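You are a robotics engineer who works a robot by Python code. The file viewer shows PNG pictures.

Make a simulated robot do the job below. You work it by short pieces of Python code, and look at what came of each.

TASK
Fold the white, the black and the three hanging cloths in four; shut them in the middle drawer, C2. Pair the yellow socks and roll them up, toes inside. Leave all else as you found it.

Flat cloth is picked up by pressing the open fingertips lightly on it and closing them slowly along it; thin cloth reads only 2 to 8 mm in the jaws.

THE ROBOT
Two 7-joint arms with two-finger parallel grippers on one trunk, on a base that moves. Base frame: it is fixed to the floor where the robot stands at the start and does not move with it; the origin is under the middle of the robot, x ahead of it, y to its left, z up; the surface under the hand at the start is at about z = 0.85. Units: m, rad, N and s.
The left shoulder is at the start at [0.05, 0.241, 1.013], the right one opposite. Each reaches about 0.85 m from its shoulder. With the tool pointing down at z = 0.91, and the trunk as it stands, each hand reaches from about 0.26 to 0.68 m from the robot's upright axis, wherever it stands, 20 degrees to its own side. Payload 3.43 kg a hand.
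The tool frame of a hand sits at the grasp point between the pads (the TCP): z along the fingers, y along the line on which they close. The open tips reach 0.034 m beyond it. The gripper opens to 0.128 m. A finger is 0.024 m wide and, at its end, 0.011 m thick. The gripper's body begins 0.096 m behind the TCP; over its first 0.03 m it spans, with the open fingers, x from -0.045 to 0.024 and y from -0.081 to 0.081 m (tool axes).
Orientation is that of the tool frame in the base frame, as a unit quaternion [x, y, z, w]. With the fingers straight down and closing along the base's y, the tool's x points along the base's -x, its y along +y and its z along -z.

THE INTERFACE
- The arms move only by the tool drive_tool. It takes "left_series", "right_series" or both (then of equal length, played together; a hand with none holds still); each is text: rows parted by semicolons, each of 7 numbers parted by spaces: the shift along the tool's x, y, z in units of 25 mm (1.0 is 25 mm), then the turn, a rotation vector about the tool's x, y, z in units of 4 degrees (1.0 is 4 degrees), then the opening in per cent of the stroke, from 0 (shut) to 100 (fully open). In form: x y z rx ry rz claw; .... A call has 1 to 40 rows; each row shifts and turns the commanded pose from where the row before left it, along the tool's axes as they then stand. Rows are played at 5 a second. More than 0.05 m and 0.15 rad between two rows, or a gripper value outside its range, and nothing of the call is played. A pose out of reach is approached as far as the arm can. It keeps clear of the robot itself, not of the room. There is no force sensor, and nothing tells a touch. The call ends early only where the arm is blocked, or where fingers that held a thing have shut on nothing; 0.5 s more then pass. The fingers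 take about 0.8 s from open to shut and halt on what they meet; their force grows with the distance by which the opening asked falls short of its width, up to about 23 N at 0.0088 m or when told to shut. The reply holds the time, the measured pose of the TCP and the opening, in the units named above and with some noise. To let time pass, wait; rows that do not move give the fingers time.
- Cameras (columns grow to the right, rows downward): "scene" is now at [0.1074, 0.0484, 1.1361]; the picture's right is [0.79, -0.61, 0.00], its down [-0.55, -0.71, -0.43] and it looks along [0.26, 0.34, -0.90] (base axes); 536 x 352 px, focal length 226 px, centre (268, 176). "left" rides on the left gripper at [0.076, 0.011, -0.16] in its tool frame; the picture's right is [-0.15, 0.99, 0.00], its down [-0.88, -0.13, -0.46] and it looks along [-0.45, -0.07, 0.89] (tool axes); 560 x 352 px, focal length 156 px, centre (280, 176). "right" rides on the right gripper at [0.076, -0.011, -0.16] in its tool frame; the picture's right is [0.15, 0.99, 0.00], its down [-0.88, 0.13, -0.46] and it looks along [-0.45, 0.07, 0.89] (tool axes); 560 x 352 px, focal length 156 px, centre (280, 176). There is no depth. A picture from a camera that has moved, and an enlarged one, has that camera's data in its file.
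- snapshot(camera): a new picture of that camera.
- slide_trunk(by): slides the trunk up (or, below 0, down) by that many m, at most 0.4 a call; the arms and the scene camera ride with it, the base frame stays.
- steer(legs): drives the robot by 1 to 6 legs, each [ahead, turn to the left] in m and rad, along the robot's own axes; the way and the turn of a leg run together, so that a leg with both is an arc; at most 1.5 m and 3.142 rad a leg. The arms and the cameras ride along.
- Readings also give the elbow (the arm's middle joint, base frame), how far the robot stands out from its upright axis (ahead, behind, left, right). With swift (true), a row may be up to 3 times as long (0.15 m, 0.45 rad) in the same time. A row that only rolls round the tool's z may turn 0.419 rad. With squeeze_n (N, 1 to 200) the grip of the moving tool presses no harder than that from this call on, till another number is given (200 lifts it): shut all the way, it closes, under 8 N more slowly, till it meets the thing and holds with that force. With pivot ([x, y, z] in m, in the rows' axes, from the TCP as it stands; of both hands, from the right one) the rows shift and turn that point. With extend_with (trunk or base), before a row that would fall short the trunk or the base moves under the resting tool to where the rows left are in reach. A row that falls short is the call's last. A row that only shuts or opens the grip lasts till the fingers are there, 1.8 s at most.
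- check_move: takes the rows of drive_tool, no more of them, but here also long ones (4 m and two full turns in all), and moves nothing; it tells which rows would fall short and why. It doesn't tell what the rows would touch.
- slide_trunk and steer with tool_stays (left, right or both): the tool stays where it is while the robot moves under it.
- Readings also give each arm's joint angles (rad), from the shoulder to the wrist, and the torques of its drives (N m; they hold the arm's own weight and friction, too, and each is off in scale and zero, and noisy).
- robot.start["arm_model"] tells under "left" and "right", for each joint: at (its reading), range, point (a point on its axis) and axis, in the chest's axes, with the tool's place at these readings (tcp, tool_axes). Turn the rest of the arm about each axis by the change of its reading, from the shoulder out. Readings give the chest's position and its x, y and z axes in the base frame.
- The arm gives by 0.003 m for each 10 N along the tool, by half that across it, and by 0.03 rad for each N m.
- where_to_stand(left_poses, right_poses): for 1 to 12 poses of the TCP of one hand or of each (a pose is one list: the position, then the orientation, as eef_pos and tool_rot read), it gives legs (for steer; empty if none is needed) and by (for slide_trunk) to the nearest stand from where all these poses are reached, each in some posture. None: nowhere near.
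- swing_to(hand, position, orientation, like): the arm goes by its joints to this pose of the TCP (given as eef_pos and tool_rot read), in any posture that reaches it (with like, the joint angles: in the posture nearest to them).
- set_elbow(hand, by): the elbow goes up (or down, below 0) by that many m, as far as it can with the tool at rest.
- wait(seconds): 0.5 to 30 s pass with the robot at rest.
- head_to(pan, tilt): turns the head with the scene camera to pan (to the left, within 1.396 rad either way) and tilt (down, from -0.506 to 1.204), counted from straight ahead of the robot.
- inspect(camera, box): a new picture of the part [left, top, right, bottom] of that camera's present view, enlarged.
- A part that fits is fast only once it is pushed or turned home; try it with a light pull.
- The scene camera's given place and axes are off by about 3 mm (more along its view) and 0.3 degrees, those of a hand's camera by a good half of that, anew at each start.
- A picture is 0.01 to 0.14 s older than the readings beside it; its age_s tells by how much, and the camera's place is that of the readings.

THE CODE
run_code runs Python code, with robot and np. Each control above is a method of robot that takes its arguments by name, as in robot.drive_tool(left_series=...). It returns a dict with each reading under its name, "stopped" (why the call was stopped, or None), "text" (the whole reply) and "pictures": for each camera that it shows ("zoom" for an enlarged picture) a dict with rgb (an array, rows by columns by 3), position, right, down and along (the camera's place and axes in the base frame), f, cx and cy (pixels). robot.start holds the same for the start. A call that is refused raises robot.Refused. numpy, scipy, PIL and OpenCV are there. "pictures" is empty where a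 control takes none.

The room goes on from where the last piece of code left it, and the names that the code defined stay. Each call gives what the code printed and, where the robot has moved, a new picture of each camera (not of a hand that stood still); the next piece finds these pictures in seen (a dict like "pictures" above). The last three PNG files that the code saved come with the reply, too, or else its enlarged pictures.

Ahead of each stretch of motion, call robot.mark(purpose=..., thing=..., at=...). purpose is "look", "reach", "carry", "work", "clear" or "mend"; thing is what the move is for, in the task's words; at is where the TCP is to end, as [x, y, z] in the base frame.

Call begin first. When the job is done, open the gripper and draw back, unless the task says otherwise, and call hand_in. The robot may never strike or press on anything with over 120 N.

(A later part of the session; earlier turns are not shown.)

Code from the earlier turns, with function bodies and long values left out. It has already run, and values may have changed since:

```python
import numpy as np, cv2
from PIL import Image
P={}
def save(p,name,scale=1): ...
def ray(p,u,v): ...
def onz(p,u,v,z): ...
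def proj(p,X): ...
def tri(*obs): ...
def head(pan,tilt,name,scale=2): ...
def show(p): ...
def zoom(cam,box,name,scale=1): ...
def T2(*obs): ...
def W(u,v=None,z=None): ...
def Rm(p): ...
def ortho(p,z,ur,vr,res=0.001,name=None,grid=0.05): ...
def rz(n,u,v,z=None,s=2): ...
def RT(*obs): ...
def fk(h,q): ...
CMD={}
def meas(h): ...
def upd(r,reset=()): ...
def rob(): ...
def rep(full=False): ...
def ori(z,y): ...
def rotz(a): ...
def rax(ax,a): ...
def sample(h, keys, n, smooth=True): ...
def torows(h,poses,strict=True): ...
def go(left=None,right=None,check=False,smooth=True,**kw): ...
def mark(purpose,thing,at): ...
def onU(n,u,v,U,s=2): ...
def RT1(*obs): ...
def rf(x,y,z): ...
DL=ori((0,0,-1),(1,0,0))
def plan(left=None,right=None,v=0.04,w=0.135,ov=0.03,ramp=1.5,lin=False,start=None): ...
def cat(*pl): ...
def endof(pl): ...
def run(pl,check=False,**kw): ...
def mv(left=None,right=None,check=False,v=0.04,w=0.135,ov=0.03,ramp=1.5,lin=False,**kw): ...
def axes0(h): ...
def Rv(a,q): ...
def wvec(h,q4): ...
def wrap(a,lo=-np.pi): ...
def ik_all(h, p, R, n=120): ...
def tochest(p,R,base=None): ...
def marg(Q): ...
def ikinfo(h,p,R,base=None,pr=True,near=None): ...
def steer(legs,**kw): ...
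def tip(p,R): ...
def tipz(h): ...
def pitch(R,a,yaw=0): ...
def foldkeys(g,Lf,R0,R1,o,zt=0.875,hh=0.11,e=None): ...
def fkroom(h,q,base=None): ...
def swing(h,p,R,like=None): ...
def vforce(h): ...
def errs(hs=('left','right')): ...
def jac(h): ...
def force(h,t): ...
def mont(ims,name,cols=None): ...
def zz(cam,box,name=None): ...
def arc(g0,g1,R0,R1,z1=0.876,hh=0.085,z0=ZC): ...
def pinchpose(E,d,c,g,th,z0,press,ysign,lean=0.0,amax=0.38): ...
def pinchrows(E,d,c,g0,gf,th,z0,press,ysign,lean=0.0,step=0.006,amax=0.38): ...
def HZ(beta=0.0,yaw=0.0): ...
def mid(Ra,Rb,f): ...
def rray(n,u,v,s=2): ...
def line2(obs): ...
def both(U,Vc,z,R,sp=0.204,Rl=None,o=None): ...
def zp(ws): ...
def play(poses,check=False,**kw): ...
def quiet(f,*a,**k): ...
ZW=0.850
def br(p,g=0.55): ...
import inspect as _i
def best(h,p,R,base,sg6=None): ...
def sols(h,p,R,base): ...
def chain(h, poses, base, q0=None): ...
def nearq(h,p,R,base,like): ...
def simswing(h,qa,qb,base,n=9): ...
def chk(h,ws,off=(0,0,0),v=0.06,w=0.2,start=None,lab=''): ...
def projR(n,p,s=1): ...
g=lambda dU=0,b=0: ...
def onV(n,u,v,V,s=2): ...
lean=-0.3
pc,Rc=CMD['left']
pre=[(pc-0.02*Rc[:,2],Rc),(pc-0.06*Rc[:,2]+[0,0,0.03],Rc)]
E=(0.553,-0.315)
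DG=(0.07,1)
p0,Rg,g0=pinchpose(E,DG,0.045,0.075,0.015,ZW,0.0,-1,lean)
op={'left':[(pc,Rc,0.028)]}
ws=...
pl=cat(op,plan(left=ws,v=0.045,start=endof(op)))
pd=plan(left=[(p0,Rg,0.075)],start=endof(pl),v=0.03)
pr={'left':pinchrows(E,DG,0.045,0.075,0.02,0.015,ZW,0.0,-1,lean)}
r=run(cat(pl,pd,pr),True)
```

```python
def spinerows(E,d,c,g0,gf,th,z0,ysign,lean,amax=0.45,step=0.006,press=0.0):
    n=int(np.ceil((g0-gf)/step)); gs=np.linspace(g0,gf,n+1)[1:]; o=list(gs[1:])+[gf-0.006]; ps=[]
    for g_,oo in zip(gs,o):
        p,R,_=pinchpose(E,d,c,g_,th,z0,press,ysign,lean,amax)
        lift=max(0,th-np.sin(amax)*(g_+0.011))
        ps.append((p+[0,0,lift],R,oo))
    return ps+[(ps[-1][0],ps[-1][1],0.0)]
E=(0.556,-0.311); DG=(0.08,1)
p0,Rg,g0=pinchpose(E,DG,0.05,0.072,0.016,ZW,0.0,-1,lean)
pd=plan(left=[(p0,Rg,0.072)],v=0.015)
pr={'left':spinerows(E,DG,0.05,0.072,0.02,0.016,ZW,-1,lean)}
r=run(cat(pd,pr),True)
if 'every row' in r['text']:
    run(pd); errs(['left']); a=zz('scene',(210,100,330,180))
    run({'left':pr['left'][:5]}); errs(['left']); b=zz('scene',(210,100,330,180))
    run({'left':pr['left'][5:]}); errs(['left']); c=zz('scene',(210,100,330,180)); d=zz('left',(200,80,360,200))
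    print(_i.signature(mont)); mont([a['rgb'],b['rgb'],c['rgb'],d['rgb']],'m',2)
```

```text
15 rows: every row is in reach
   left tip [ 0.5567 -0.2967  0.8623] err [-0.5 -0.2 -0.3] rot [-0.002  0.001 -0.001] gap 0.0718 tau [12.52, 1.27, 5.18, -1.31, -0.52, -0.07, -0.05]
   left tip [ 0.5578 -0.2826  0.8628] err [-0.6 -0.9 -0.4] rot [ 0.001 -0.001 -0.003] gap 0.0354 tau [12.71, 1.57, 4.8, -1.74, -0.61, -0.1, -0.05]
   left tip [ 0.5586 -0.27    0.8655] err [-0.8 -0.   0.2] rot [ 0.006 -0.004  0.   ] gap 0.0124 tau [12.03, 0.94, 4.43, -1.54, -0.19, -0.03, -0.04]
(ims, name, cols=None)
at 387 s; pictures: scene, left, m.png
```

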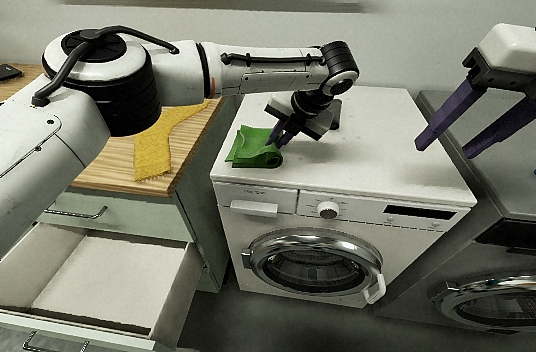

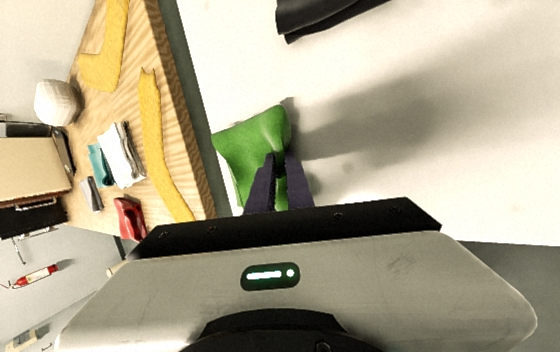

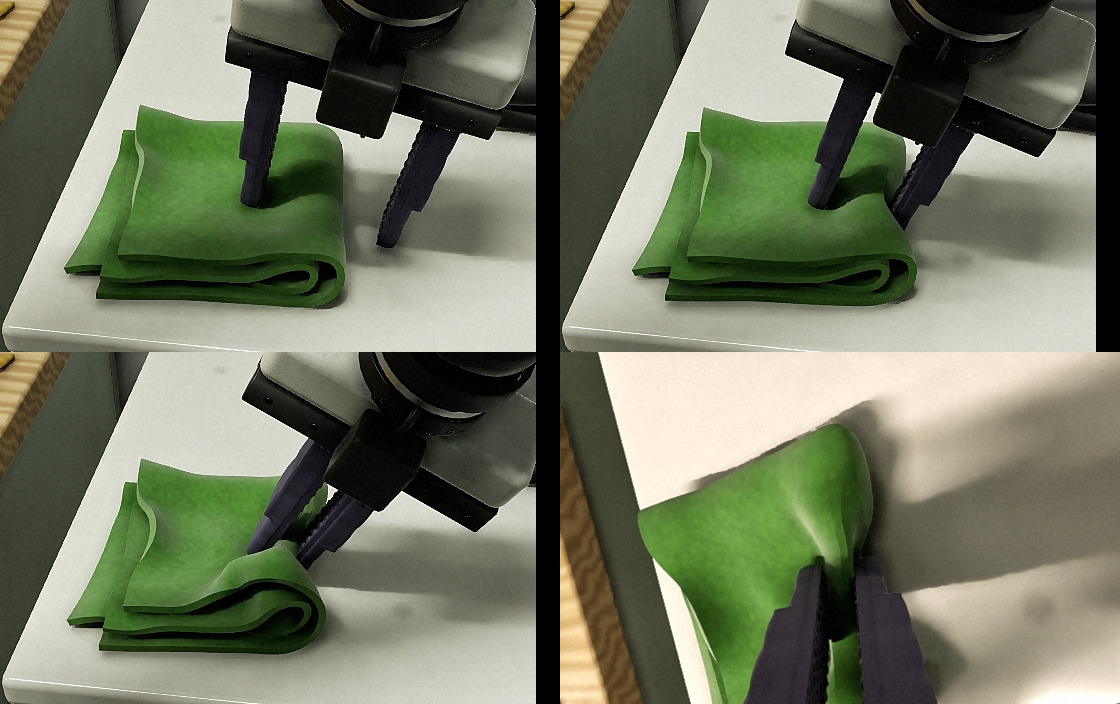

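```python
t0=tipz('left'); R0=CMD['left'][1]
Rh=ori((0.2,0.0,-1),(0,-1,0))
ws=[(tip(t0+[0,0.008,0.04],mid(R0,Rh,0.3)),mid(R0,Rh,0.3)),(tip(t0+[-0.005,0.04,0.10],mid(R0,Rh,0.7)),mid(R0,Rh,0.7)),(tip((0.50,-0.19,1.02),Rh),Rh)]
pl=plan(left=ws,v=0.022)
r=run(pl,True)
if 'every row' in r['text']:
    mark('carry','green cloth',ws[-1][0]); run(pl); errs(['left'])
    a=zz('scene',(170,50,320,190)); d=zz('left',(180,60,380,220)); mont([a['rgb'],d['rgb']],'m',2)
```

```text
11 rows: every row is in reach
   left tip [ 0.4992 -0.1903  1.0189] err [-0.7 -0.3 -1.1] rot [ 0.     0.001 -0.   ] gap 0.0116 tau [12.1, -0.86, 6.12, -1.84, -0.34, 0.24, -0.04]
at 390 s; pictures: scene, left, m.png
```

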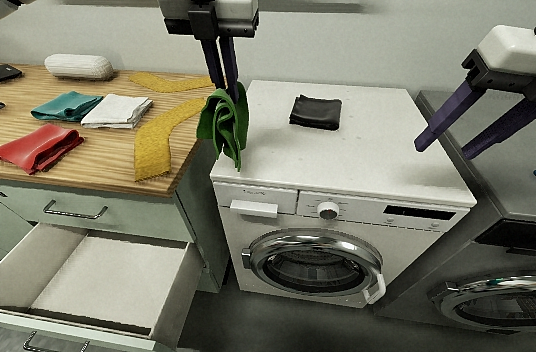

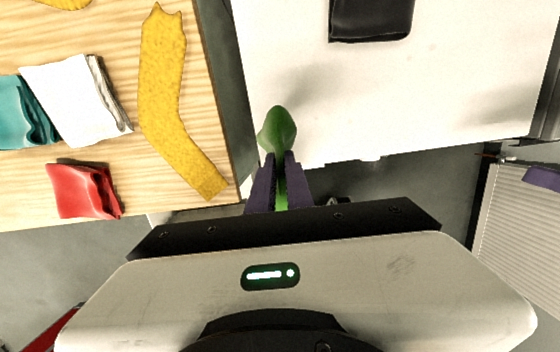

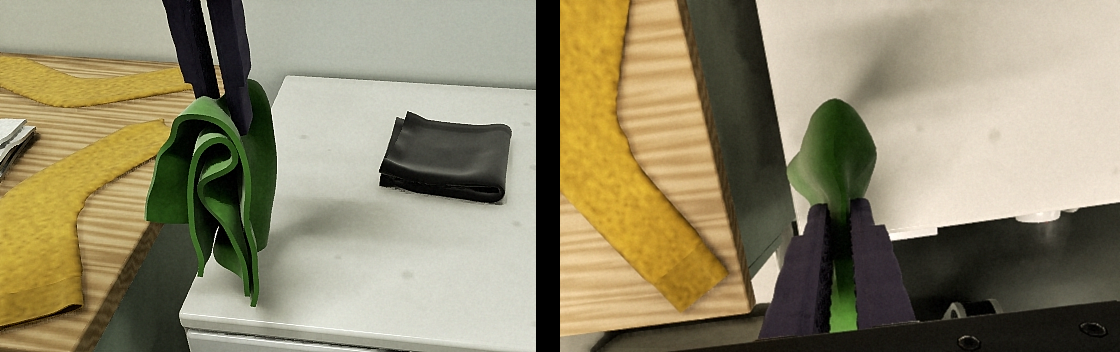

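```python
ZD=0.36
def RL(tilt,lean=0.15,ys=-1):   # tilt>0: fingers point to +V
    return rax((0,-1,0),lean)@ori((0,np.sin(tilt),-np.cos(tilt)),(0,ys,0))
def T(p,R,o=None): return (tip(p,R),R,o)
ws=[T((0.34,-0.12,1.0),RL(0.05,0.2)),T((0.255,0.02,0.88),RL(0.15,0.2)),T((0.255,0.20,0.72),RL(0.3,0.2)),T((0.262,0.315,0.52),RL(0.4))]
pl=plan(left=ws,v=0.035)
ly=plan(left=[T((0.265,0.29,0.45),RL(0.45)),T((0.265,0.24,0.40),RL(0.45)),T((0.265,0.195,0.38),RL(0.45)),T((0.265,0.165,0.39),RL(0.25))],start=endof(pl),v=0.02)
r=run(cat(pl,ly),True)
```

```text
39 rows: every row is in reach
at 390 s; pictures: scene
```

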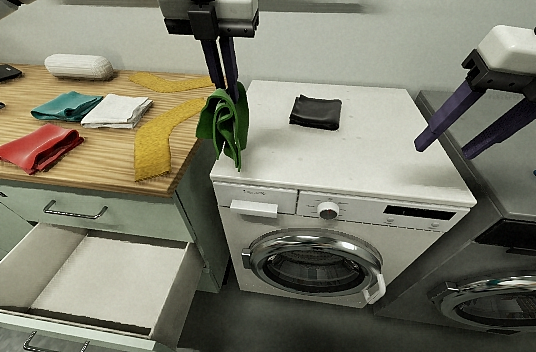

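```python
ws=[T((0.33,-0.16,1.0),RL(0.05,0.2)),T((0.262,-0.03,0.88),RL(0.15,0.15)),T((0.255,0.19,0.72),RL(0.3,0.2)),T((0.262,0.315,0.525),RL(0.4))]
pl=plan(left=ws,v=0.033)
ly=plan(left=[T((0.265,0.29,0.45),RL(0.45)),T((0.265,0.24,0.40),RL(0.45)),T((0.265,0.195,0.38),RL(0.45)),T((0.265,0.165,0.39),RL(0.25))],start=endof(pl),v=0.02)
r=run(cat(pl,ly),True)
if 'every row' in r['text']:
    mark('carry','green cloth into drawer C2',(0.265,0.195,0.41)); run(pl); rep()
    a=zz('scene',(0,200,200,345),'z1'); d=zz('left',(150,40,410,220),'z2'); mont([br(a),br(d)],'m',2)
```

```text
41 rows: every row is in reach
t 396.2 stopped None robot(U,V,hd) [-0.0583 -0.3386 -0.012 ] chest z 1.0885 out [0.55, 0.28, 0.67, 0.53]
  left p [0.2576 0.3013 0.5547] err mm [ 0.2 -0.5 -1.3] rot err [-0.004 -0.    -0.001] gap 0.0116 elbow [0.078 0.196 1.032]
     q [1.073, 1.304, -2.159, 1.358, 0.826, -0.536, -2.306] tau [4.43, 6.9, 3.09, -1.42, -0.58, -0.27, 0.0]
  right p [ 0.4215 -0.5793  1.0245] err mm [ 0.2 -0.1 -0.8] rot err [0. 0. 0.] gap 0.07 elbow [ 0.151 -0.802  1.231]
     q [2.318, 0.843, -2.032, 1.747, -1.155, 1.407, 0.782] tau [11.86, -6.74, 9.56, -2.5, -0.11, -0.14, -0.14]
at 396 s; pictures: scene, left, m.png
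```

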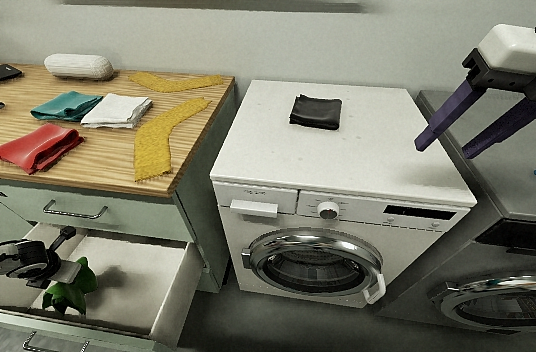

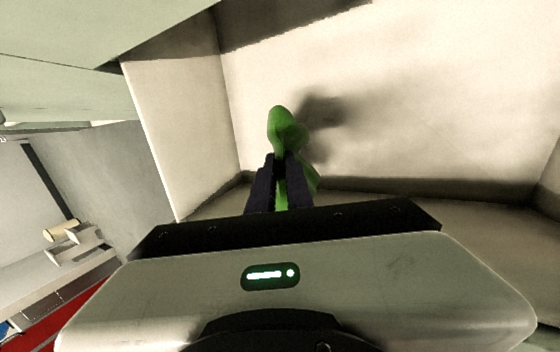

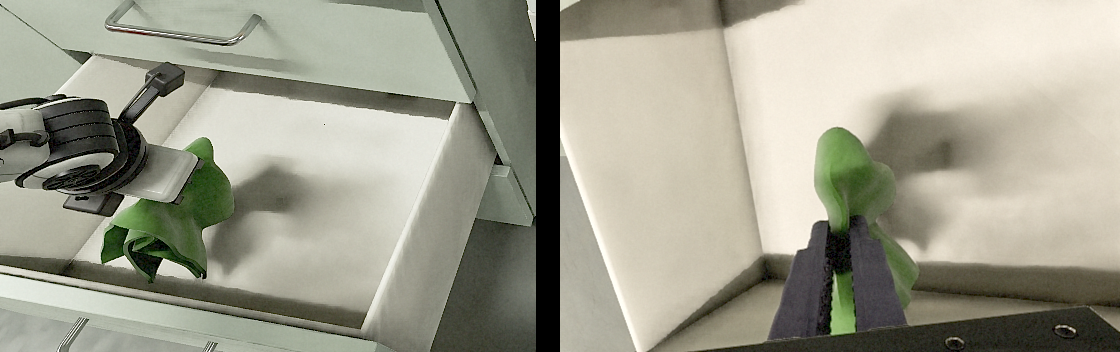

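```python
print('cloth corner',RT1(('z1',204,277,1),('z2',341,307,1)))
print('shadow corner',RT1(('z1',76,259,1),('z2',200,256,1)))
print('far shadow corner',RT1(('z1',207,86,1),('z2',166,27,1)))
print('front-left floor corner',np.round(rz('z2',205,272,0.36,1),3))
```

```text
cloth corner (array([0.1813, 0.2804, 0.4344]), array([0.0181, 0.0181]))
shadow corner (array([0.1928, 0.5078, 0.3717]), array([0.0048, 0.0048]))
far shadow corner (array([0.4571, 0.4895, 0.3892]), array([0.0002, 0.0002]))
front-left floor corner [0.161 0.52  0.36 ]
at 396 s; pictures: none, as the robot has not moved
```

```python
a=zz('left',(400,60,560,260),'z3'); b=zz('left',(100,0,300,230),'z4'); mont([br(b),br(a)],'m',2); print(a['rgb'].shape,b['rgb'].shape)
P['l']=robot.snapshot(camera='left')['pictures']['left']
ortho('l',0.36,(0.10,0.55),(-0.10,0.60),0.0007,'o1')
P['s']=robot.snapshot(camera='scene')['pictures']['scene']
ortho('z1',0.36,(0.10,0.55),(-0.10,0.60),0.0007,'o2')
```

```text
(352, 560, 3) (352, 560, 3)
at 397 s; pictures: m.png, o1.png, o2.png
```

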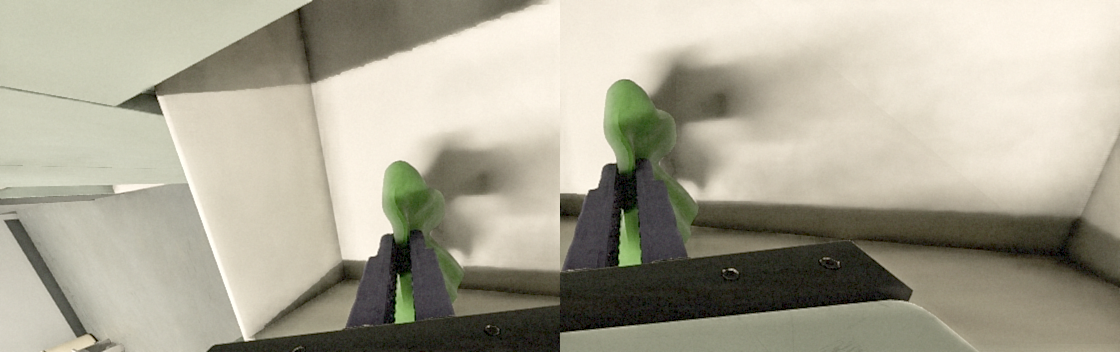

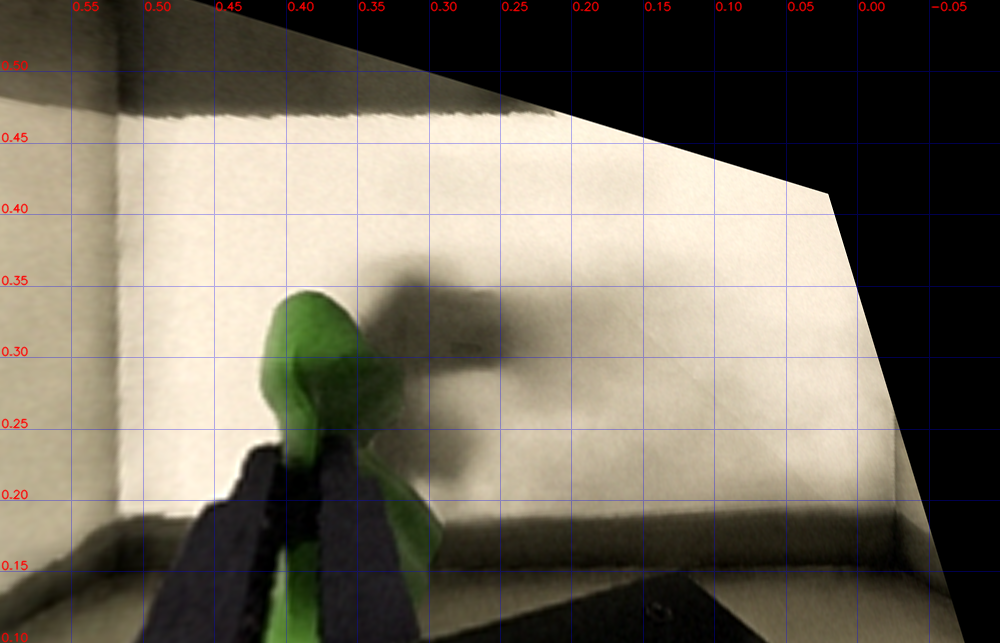

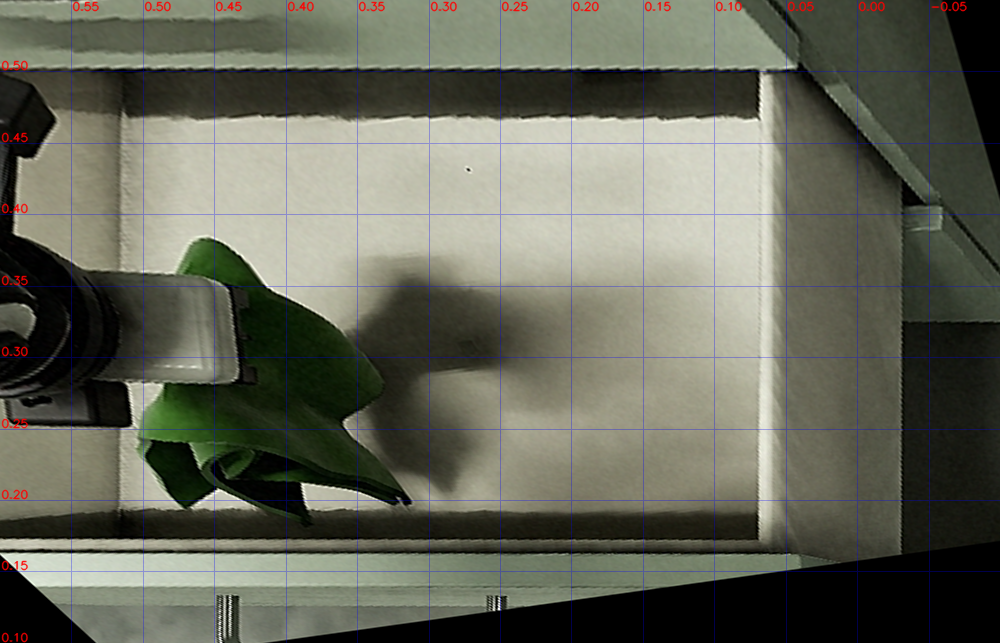

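```python
ZD=0.365
ly=plan(left=[T((0.27,0.37,0.505),RL(0.45)),T((0.275,0.345,0.468),RL(0.45)),T((0.275,0.29,0.435),RL(0.45)),T((0.275,0.24,0.402),RL(0.45)),T((0.275,0.212,0.390),RL(0.45))],v=0.016)
r=run(ly,True)
if 'every row' in r['text']:
    run(ly); errs(['left'])
    a=zz('scene',(20,220,180,335),'z1'); d=zz('left',(130,30,410,220),'z2'); mont([br(a),br(d)],'m',2)
```

```text
18 rows: every row is in reach
   left tip [0.2744 0.2115 0.3888] err [-0.5 -0.5 -1.2] rot [0.    0.002 0.002] gap 0.0116 tau [5.9, 7.09, 1.81, -0.79, -0.22, -0.34, -0.05]
at 401 s; pictures: scene, left, m.png
```

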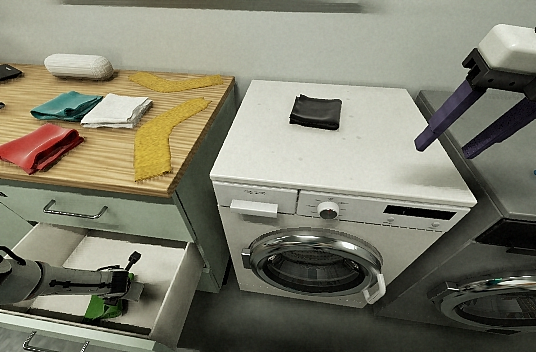

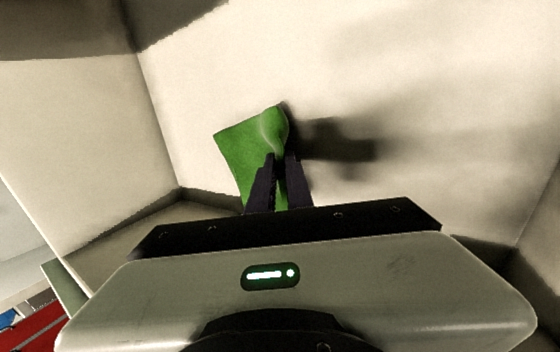

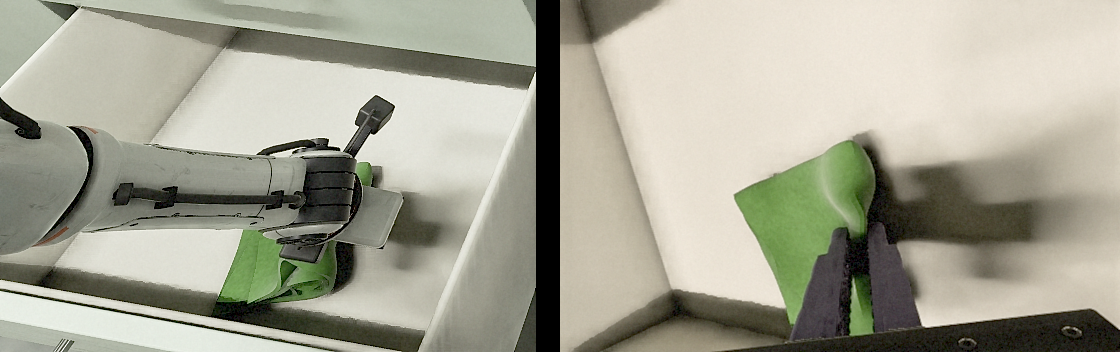

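```python
a=zz('scene',(75,285,135,325),'z1'); Image.fromarray(br(a)).resize((1072,704),Image.BICUBIC).save('a.png')
ortho('z2',0.38,(0.15,0.42),(0.10,0.40),0.0005,'o1')
```

```text
at 401 s; pictures: a.png, o1.png
```

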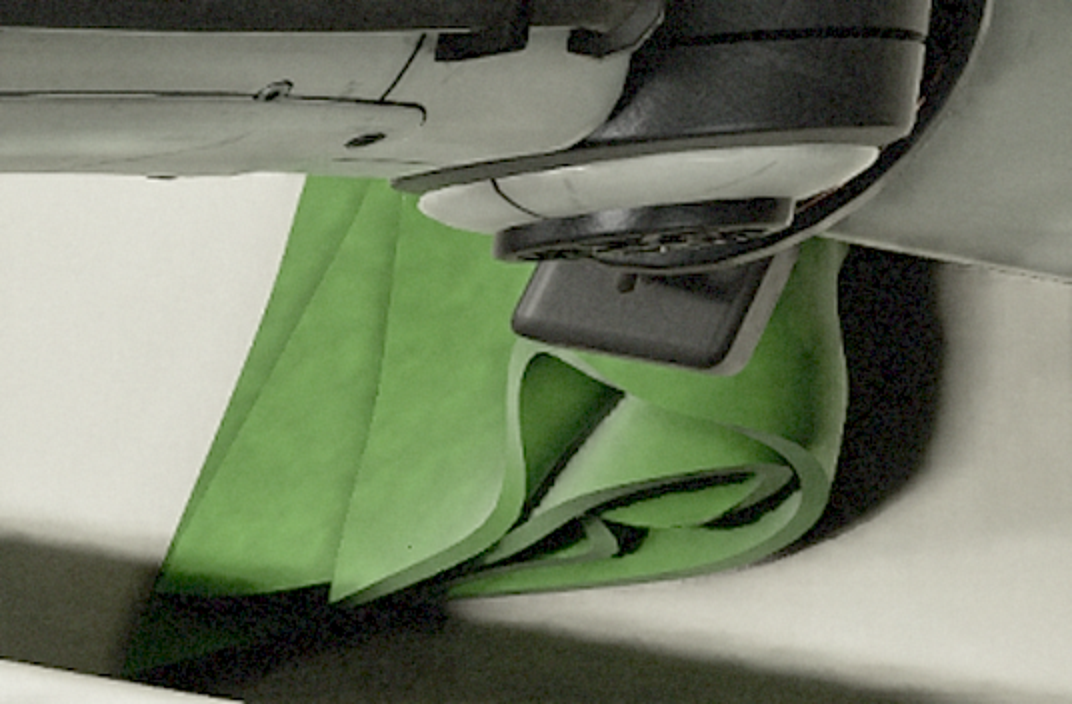

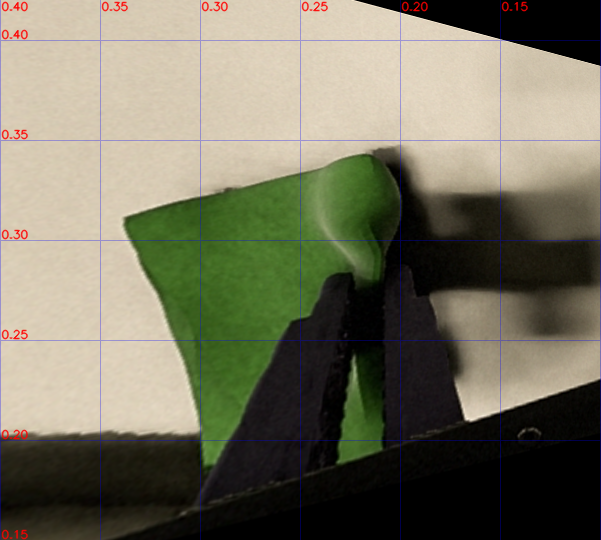

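```python
up=plan(left=[T((0.283,0.225,0.43),RL(0.45,0.2)),T((0.29,0.265,0.475),RL(0.45,0.24))],v=0.02)
r=run(up,True)
if 'every row' in r['text']:
    mark('mend','green cloth: take out a pleat',(0.29,0.19,0.42)); run(up); errs(['left'])
    a=zz('scene',(45,255,135,325),'z1'); d=zz('left',(160,60,400,220),'z2'); mont([br(a),br(d)],'m',2)
```

```text
7 rows: every row is in reach
   left tip [0.2904 0.264  0.4737] err [ 0.3 -0.8 -1.2] rot [-0.006 -0.002 -0.002] gap 0.0116 tau [6.02, 8.75, 2.56, -0.76, -0.31, -0.44, -0.04]
at 403 s; pictures: scene, left, m.png
```

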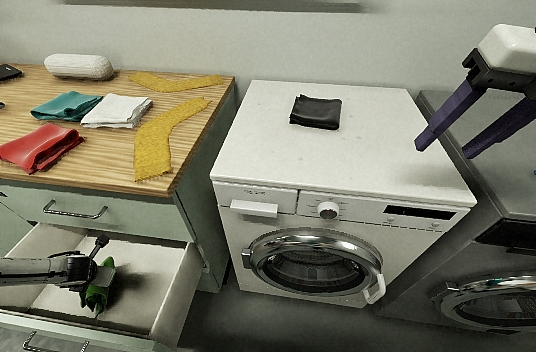

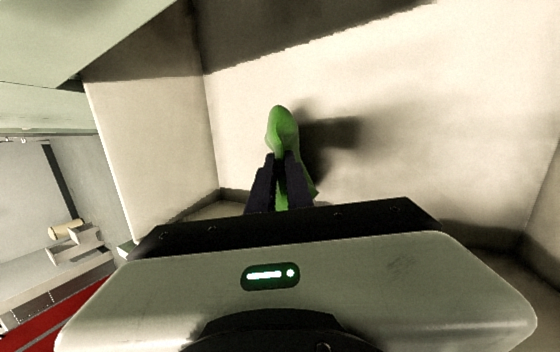

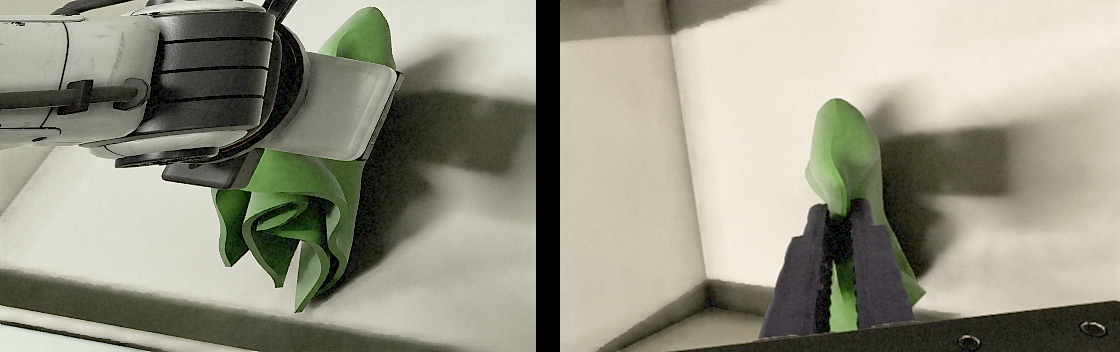

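```python
a=zz('scene',(70,280,125,320),'z1'); Image.fromarray(br(a)).resize((1072,704),Image.BICUBIC).save('a.png')
```

```text
at 403 s; pictures: a.png
```

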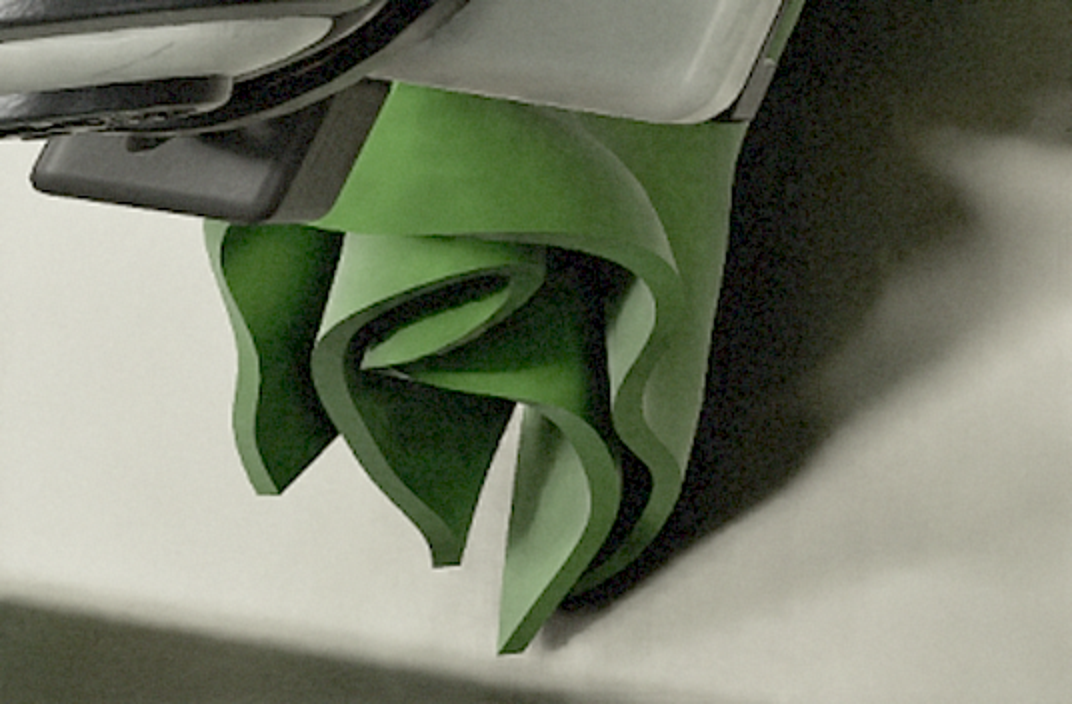

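```python
Y=rotz(0.17)
ly=plan(left=[T((0.283,0.235,0.455),rotz(0.1)@RL(0.48,0.14)),T((0.27,0.205,0.42),Y@RL(0.5,0.1)),T((0.262,0.18,0.392),Y@RL(0.5,0.1))],v=0.011)
r=run(ly,True)
if 'every row' in r['text']:
    run(ly); errs(['left'])
    a=zz('scene',(75,275,145,325),'z1'); d=zz('left',(160,60,400,220),'z2'); mont([br(a),br(d)],'m',2)
```

```text
13 rows: every row is in reach
   left tip [0.2617 0.1796 0.3906] err [-0.2 -0.6 -1.5] rot [ 0.005  0.002 -0.001] gap 0.0116 tau [6.51, 6.02, 1.95, -0.62, -0.28, -0.62, 0.02]
at 406 s; pictures: scene, left, m.png
```

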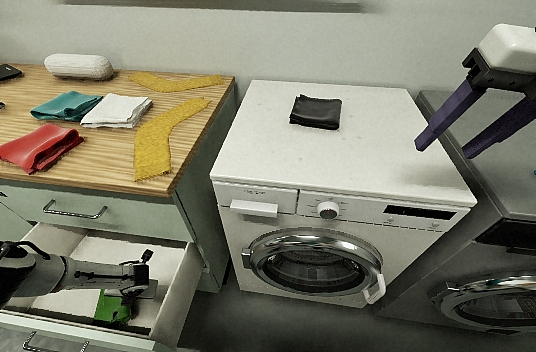

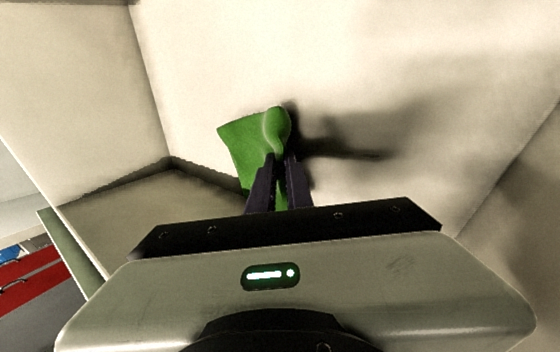

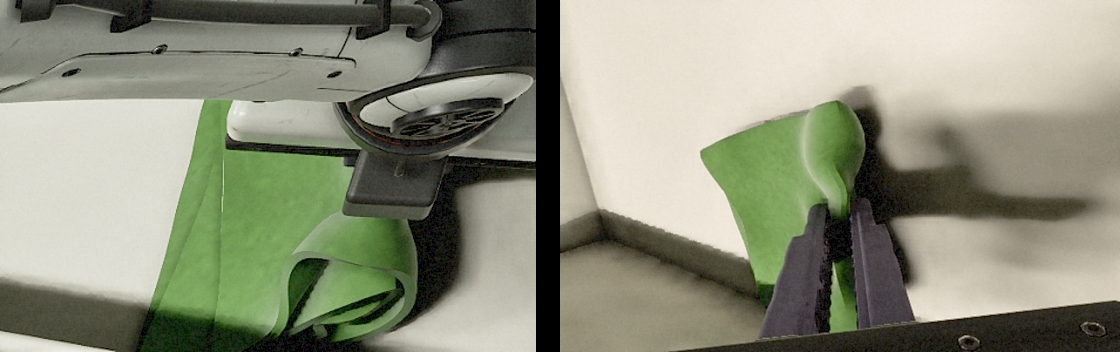

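```python
rl=plan(left=[T((0.268,0.155,0.396),Y@RL(0.25,0.1),0.06)],v=0.008,ov=0.012,ramp=0)
up=plan(left=[T((0.265,0.15,0.45),Y@RL(0.2,0.12),0.06),T((0.25,0.17,0.56),RL(0.1,0.2),0.06)],start=endof(rl),v=0.035)
r=run(cat(rl,up),True)
if 'every row' in r['text']:
    mark('clear','green cloth',(0.25,0.17,0.59)); run(cat(rl,up)); errs(['left'])
    a=zz('scene',(65,255,165,325),'z1'); d=zz('left',(160,60,400,220),'z2'); mont([br(a),br(d)],'m',2)
```

```text
13 rows: every row is in reach
   left tip [0.2498 0.1697 0.5587] err [-0.4 -0.3 -1.4] rot [-0.002 -0.008 -0.   ] gap 0.0596 tau [3.05, 7.1, 3.87, 0.7, -0.33, 0.3, -0.03]
at 409 s; pictures: scene, left, m.png
```

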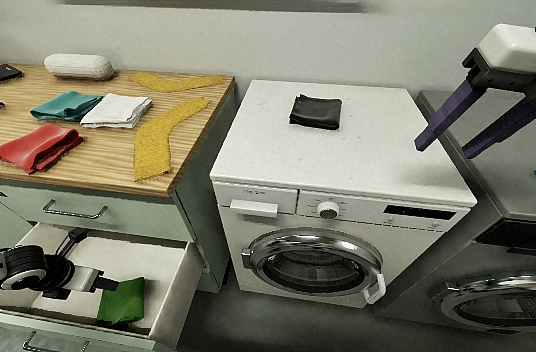

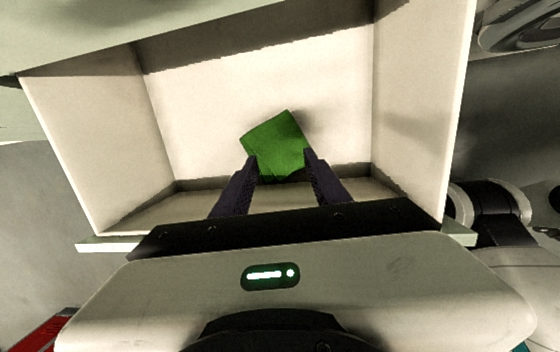

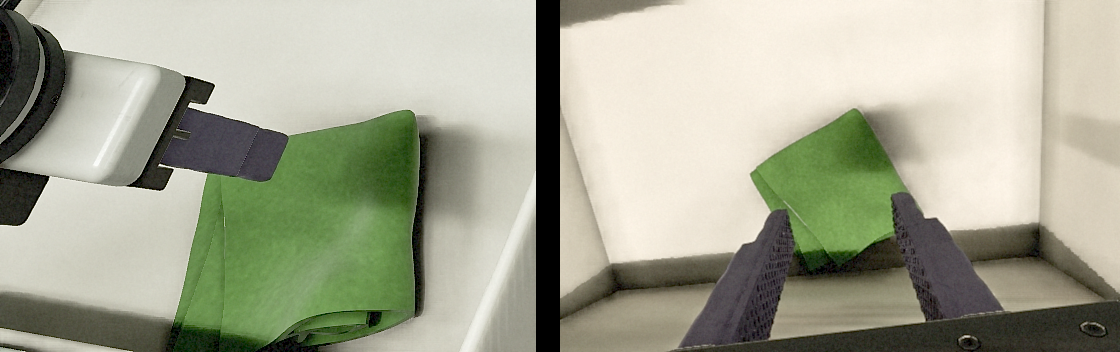

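```python
d=zz('left',(230,100,330,195),'z2')
im=ortho('z2',0.38,(0.12,0.37),(0.08,0.33),0.0004)
a=zz('scene',(85,270,155,330),'z1'); im2=ortho('z1',0.38,(0.12,0.37),(0.08,0.33),0.0004)
mont([br({'rgb':im}),br({'rgb':im2})],'m',2)
```

```text
at 409 s; pictures: m.png
```

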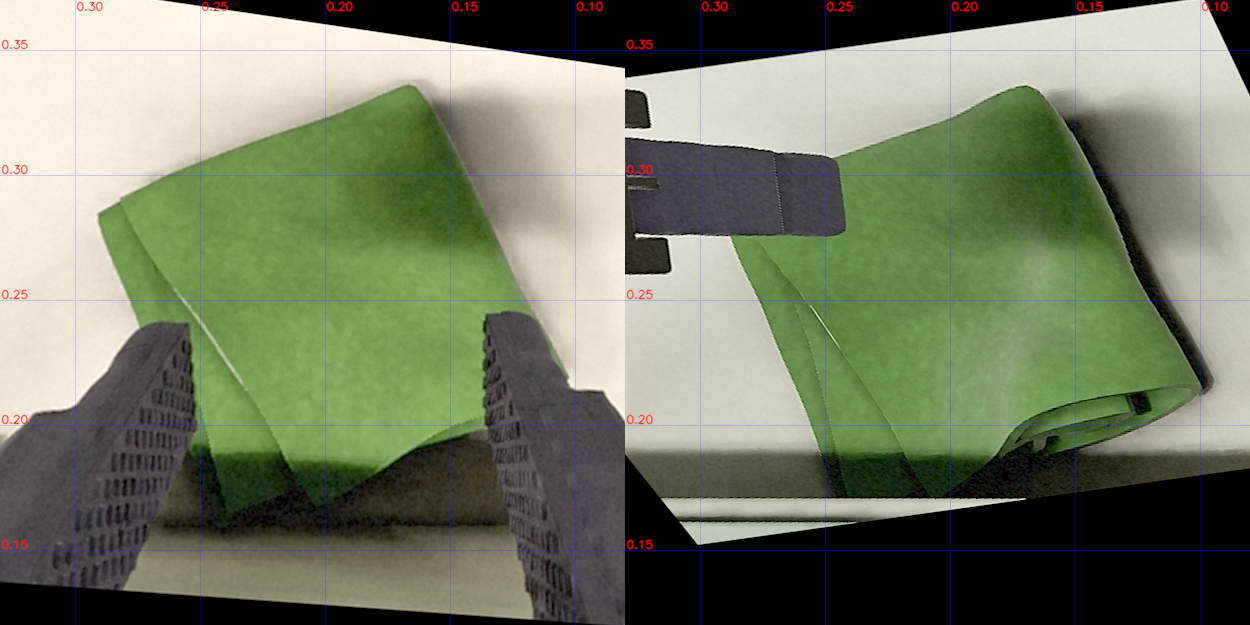

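```python
Ra=rotz(0.4)@RL(0,0.22); Rb=rotz(0.05)@RL(0,0.5)
dn=plan(left=[T((0.235,0.185,0.45),Ra,0.04),T((0.232,0.188,0.382),Ra,0.04)],v=0.03)
sl=plan(left=[T((0.31,0.15,0.3835),mid(Ra,Rb,0.55),0.04),T((0.39,0.11,0.385),Rb,0.04)],start=endof(dn),v=0.016)
r=run(cat(dn,sl),True)
for p,R,o in (dn['left'][-1],sl['left'][len(sl['left'])//2],sl['left'][-1]):
    print('cam',np.round(p+R@np.array([0.076,0.011,-0.16]),3),'wrist',np.round(p-0.236*R[:,2],3),'body',np.round([p+R@np.array([-0.045,s*0.081,-0.126]) for s in(1,-1)],3).tolist())
if 'every row' in r['text']:
    mark('work','green cloth: slide to the back of drawer C2',(0.38,0.11,0.415)); run(dn); errs(['left'])
    a=zz('scene',(65,255,165,325),'z1'); d=zz('left',(160,60,400,220),'z2'); mont([br(a),br(d)],'m',2)
```

```text
20 rows: every row is in reach
cam [0.266 0.19  0.588] wrist [0.178 0.165 0.645] body [[0.191, 0.083, 0.528], [0.128, 0.232, 0.528]]
cam [0.322 0.132 0.592] wrist [0.222 0.126 0.632] body [[0.238, 0.045, 0.515], [0.21, 0.205, 0.513]]
cam [0.364 0.098 0.592] wrist [0.261 0.104 0.622] body [[0.278, 0.023, 0.504], [0.27, 0.185, 0.504]]
   left tip [0.2318 0.1866 0.3825] err [-0.1 -1.3  0.5] rot [-0.002  0.004 -0.002] gap 0.0402 tau [2.52, 8.92, 0.57, -1.15, -0.07, -0.33, 0.0]
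at 411 s; pictures: scene, left, m.png
```

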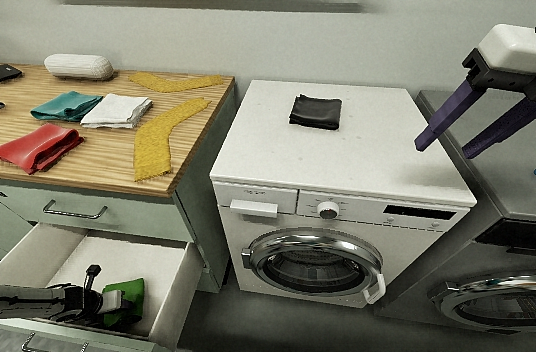

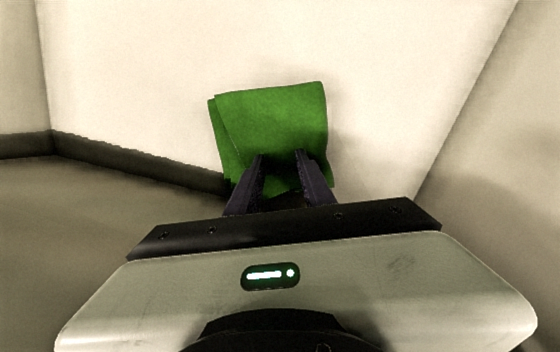

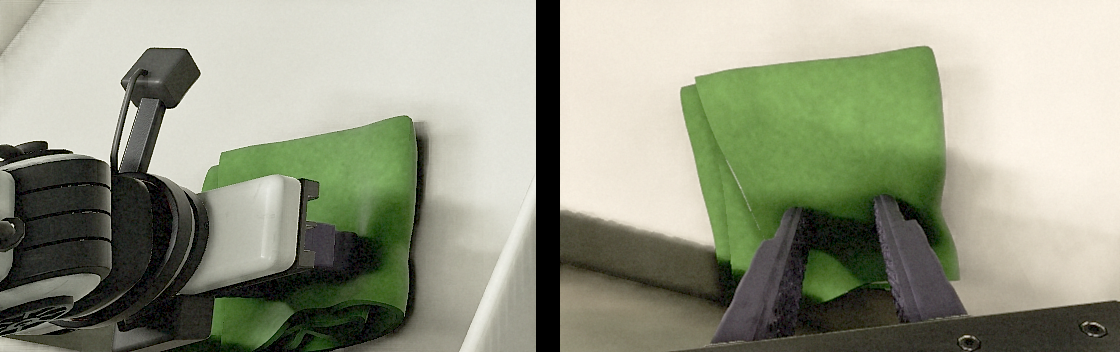

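```python
run(sl); errs(['left'])
a=zz('scene',(90,230,190,310),'z1'); d=zz('left',(160,40,400,220),'z2'); mont([br(a),br(d)],'m',2)
```

```text
left tip [0.3881 0.1108 0.3845] err [-1.9  0.7 -0.4] rot [-0.     0.003  0.006] gap 0.0402 tau [6.04, 6.06, 2.37, 0.09, -0.11, 0.67, -0.01]
at 414 s; pictures: scene, left, m.png
```

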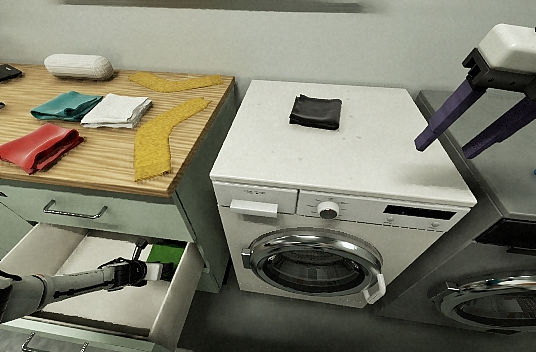

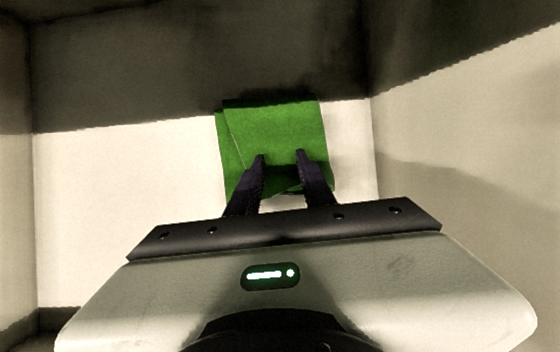

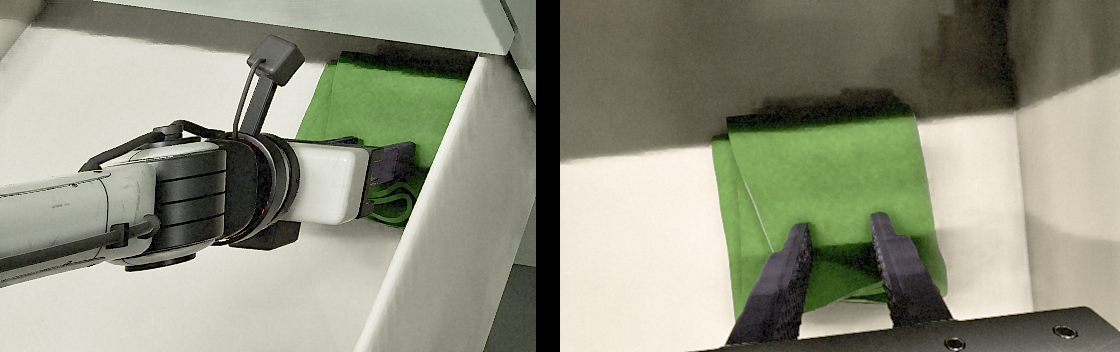

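```python
ws=[T((0.385,0.11,0.425),Rb,0.04),T((0.29,0.105,0.53),RL(0,0.3),0.045)]
pl=plan(left=ws,v=0.035)
p2=plan(left=[T((0.255,0.02,0.75),RL(0,0.2),0.06),T((0.31,-0.09,0.99),RL(0,0.1),0.07)],start=endof(pl),v=0.045)
r=run(cat(pl,p2),True)
if 'every row' in r['text']:
    mark('clear','green cloth',(0.31,-0.09,1.02)); run(pl); errs(['left'])
    a=zz('scene',(115,225,200,295),'z1'); d=zz('left',(200,40,380,180),'z2'); mont([br(a),br(d)],'m',2)
    im=ortho('z2',0.38,(0.30,0.55),(0.0,0.25),0.0004); im2=ortho('z1',0.38,(0.30,0.55),(0.0,0.25),0.0004)
    mont([br({'rgb':im}),br({'rgb':im2})],'m2',2)
```

```text
20 rows: every row is in reach
   left tip [0.2903 0.105  0.529 ] err [ 0.4  0.2 -1. ] rot [-0.005  0.002 -0.003] gap 0.0432 tau [4.8, 6.41, 3.83, 0.85, -0.14, 0.35, -0.06]
at 416 s; pictures: scene, left, m.png, m2.png
```

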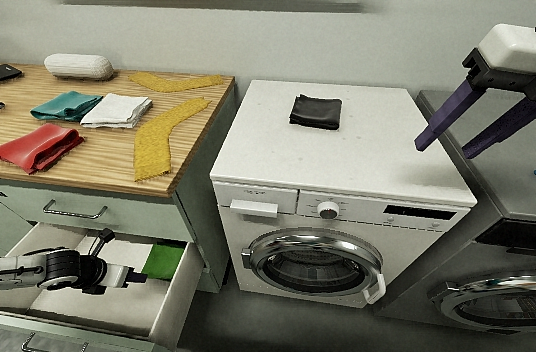

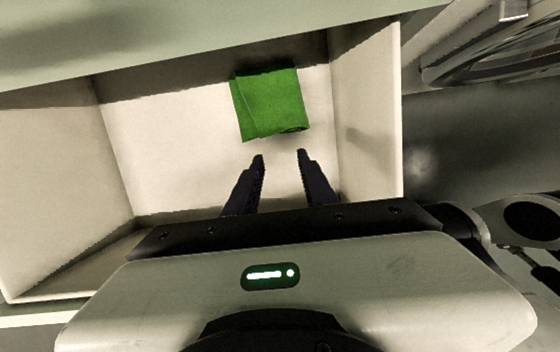

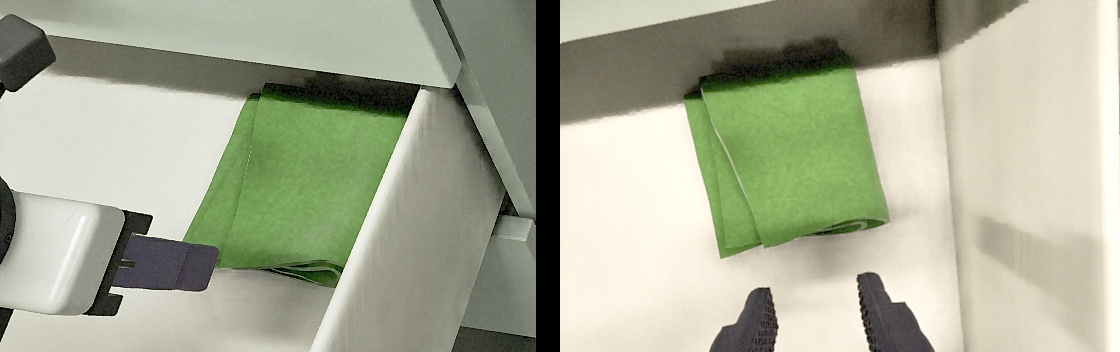

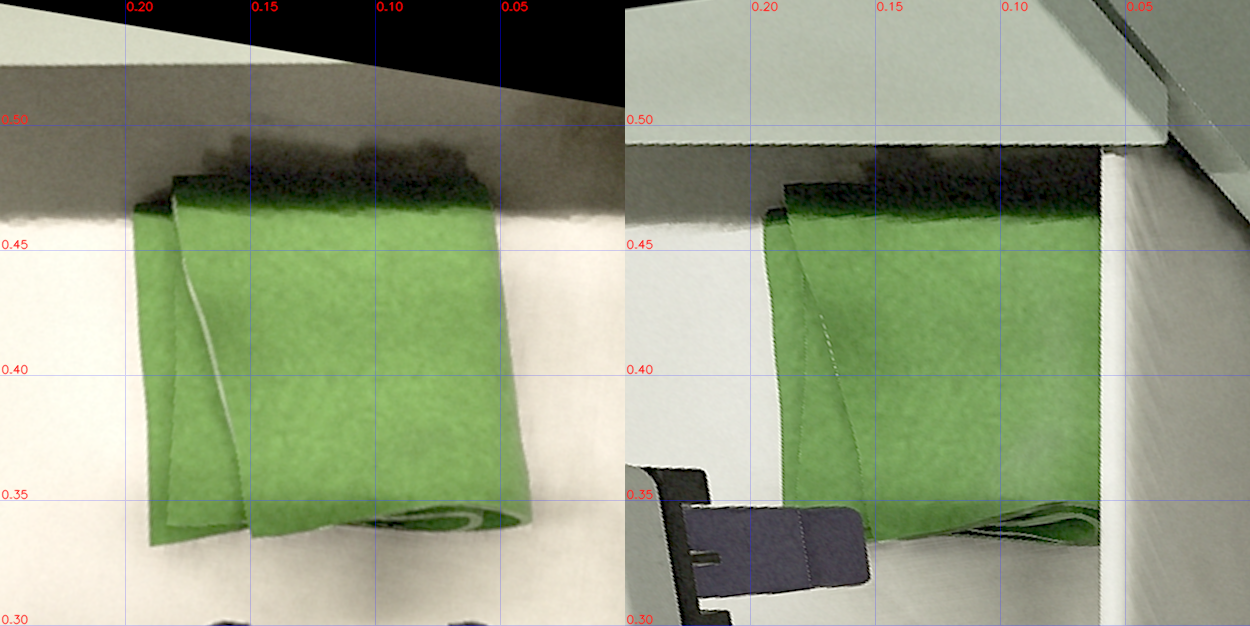

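```python
def stroke(g,lz=0.0):
    a=np.arcsin(0.005/(g+0.011)); R=RL(-a,0.5); Lp=np.array((0.362,0.182,0.3757+0.0058+lz))
    return (tip(Lp+R[:,1]*(g+0.011)/2,R),R,g)
s0=stroke(0.048)
dn=plan(left=[stroke(0.048,0.035),s0],v=0.025)
st={'left':[stroke(g_) for g_ in (0.043,0.038,0.033,0.028,0.024,0.024)]}
r=run(cat(dn,st),True)
if 'every row' in r['text']:
    mark('mend','green cloth: bring the top corner onto the others',s0[0]); run(dn); errs(['left'])
    a=zz('scene',(115,235,190,295),'z1'); d=zz('left',(200,100,360,215),'z2'); mont([br(a),br(d)],'m',2)
```

```text
15 rows: every row is in reach
   left tip [0.3612 0.1522 0.3833] err [ 0.4 -0.4 -0.3] rot [ 0.001  0.001 -0.003] gap 0.0462 tau [5.06, 8.18, 1.63, -2.17, 0.15, 0.14, -0.08]
at 418 s; pictures: scene, left, m.png
```

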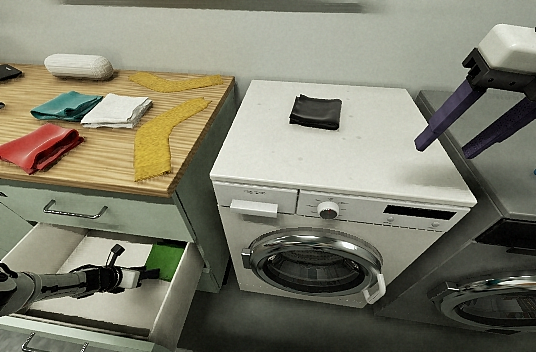

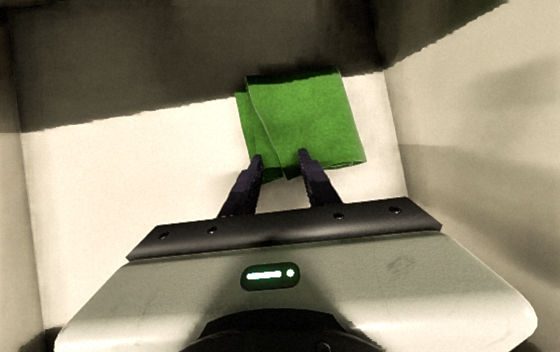

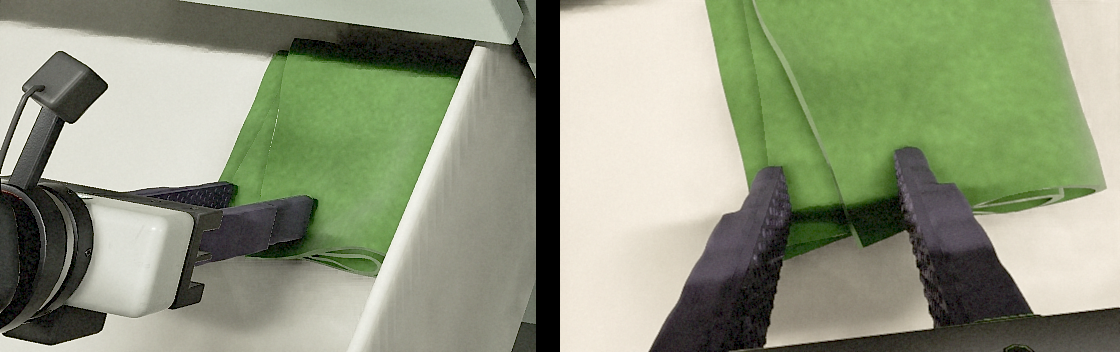

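```python
run(st); errs(['left'])
a=zz('scene',(115,235,190,295),'z1'); d=zz('left',(200,100,360,215),'z2'); mont([br(a),br(d)],'m',2)
```

```text
left tip [0.3614 0.1644 0.3833] err [ 0.4 -0.1 -0.5] rot [-0.005 -0.005  0.001] gap 0.0242 tau [5.16, 9.83, 0.5, -3.56, 0.09, -0.17, -0.03]
at 420 s; pictures: scene, left, m.png
```

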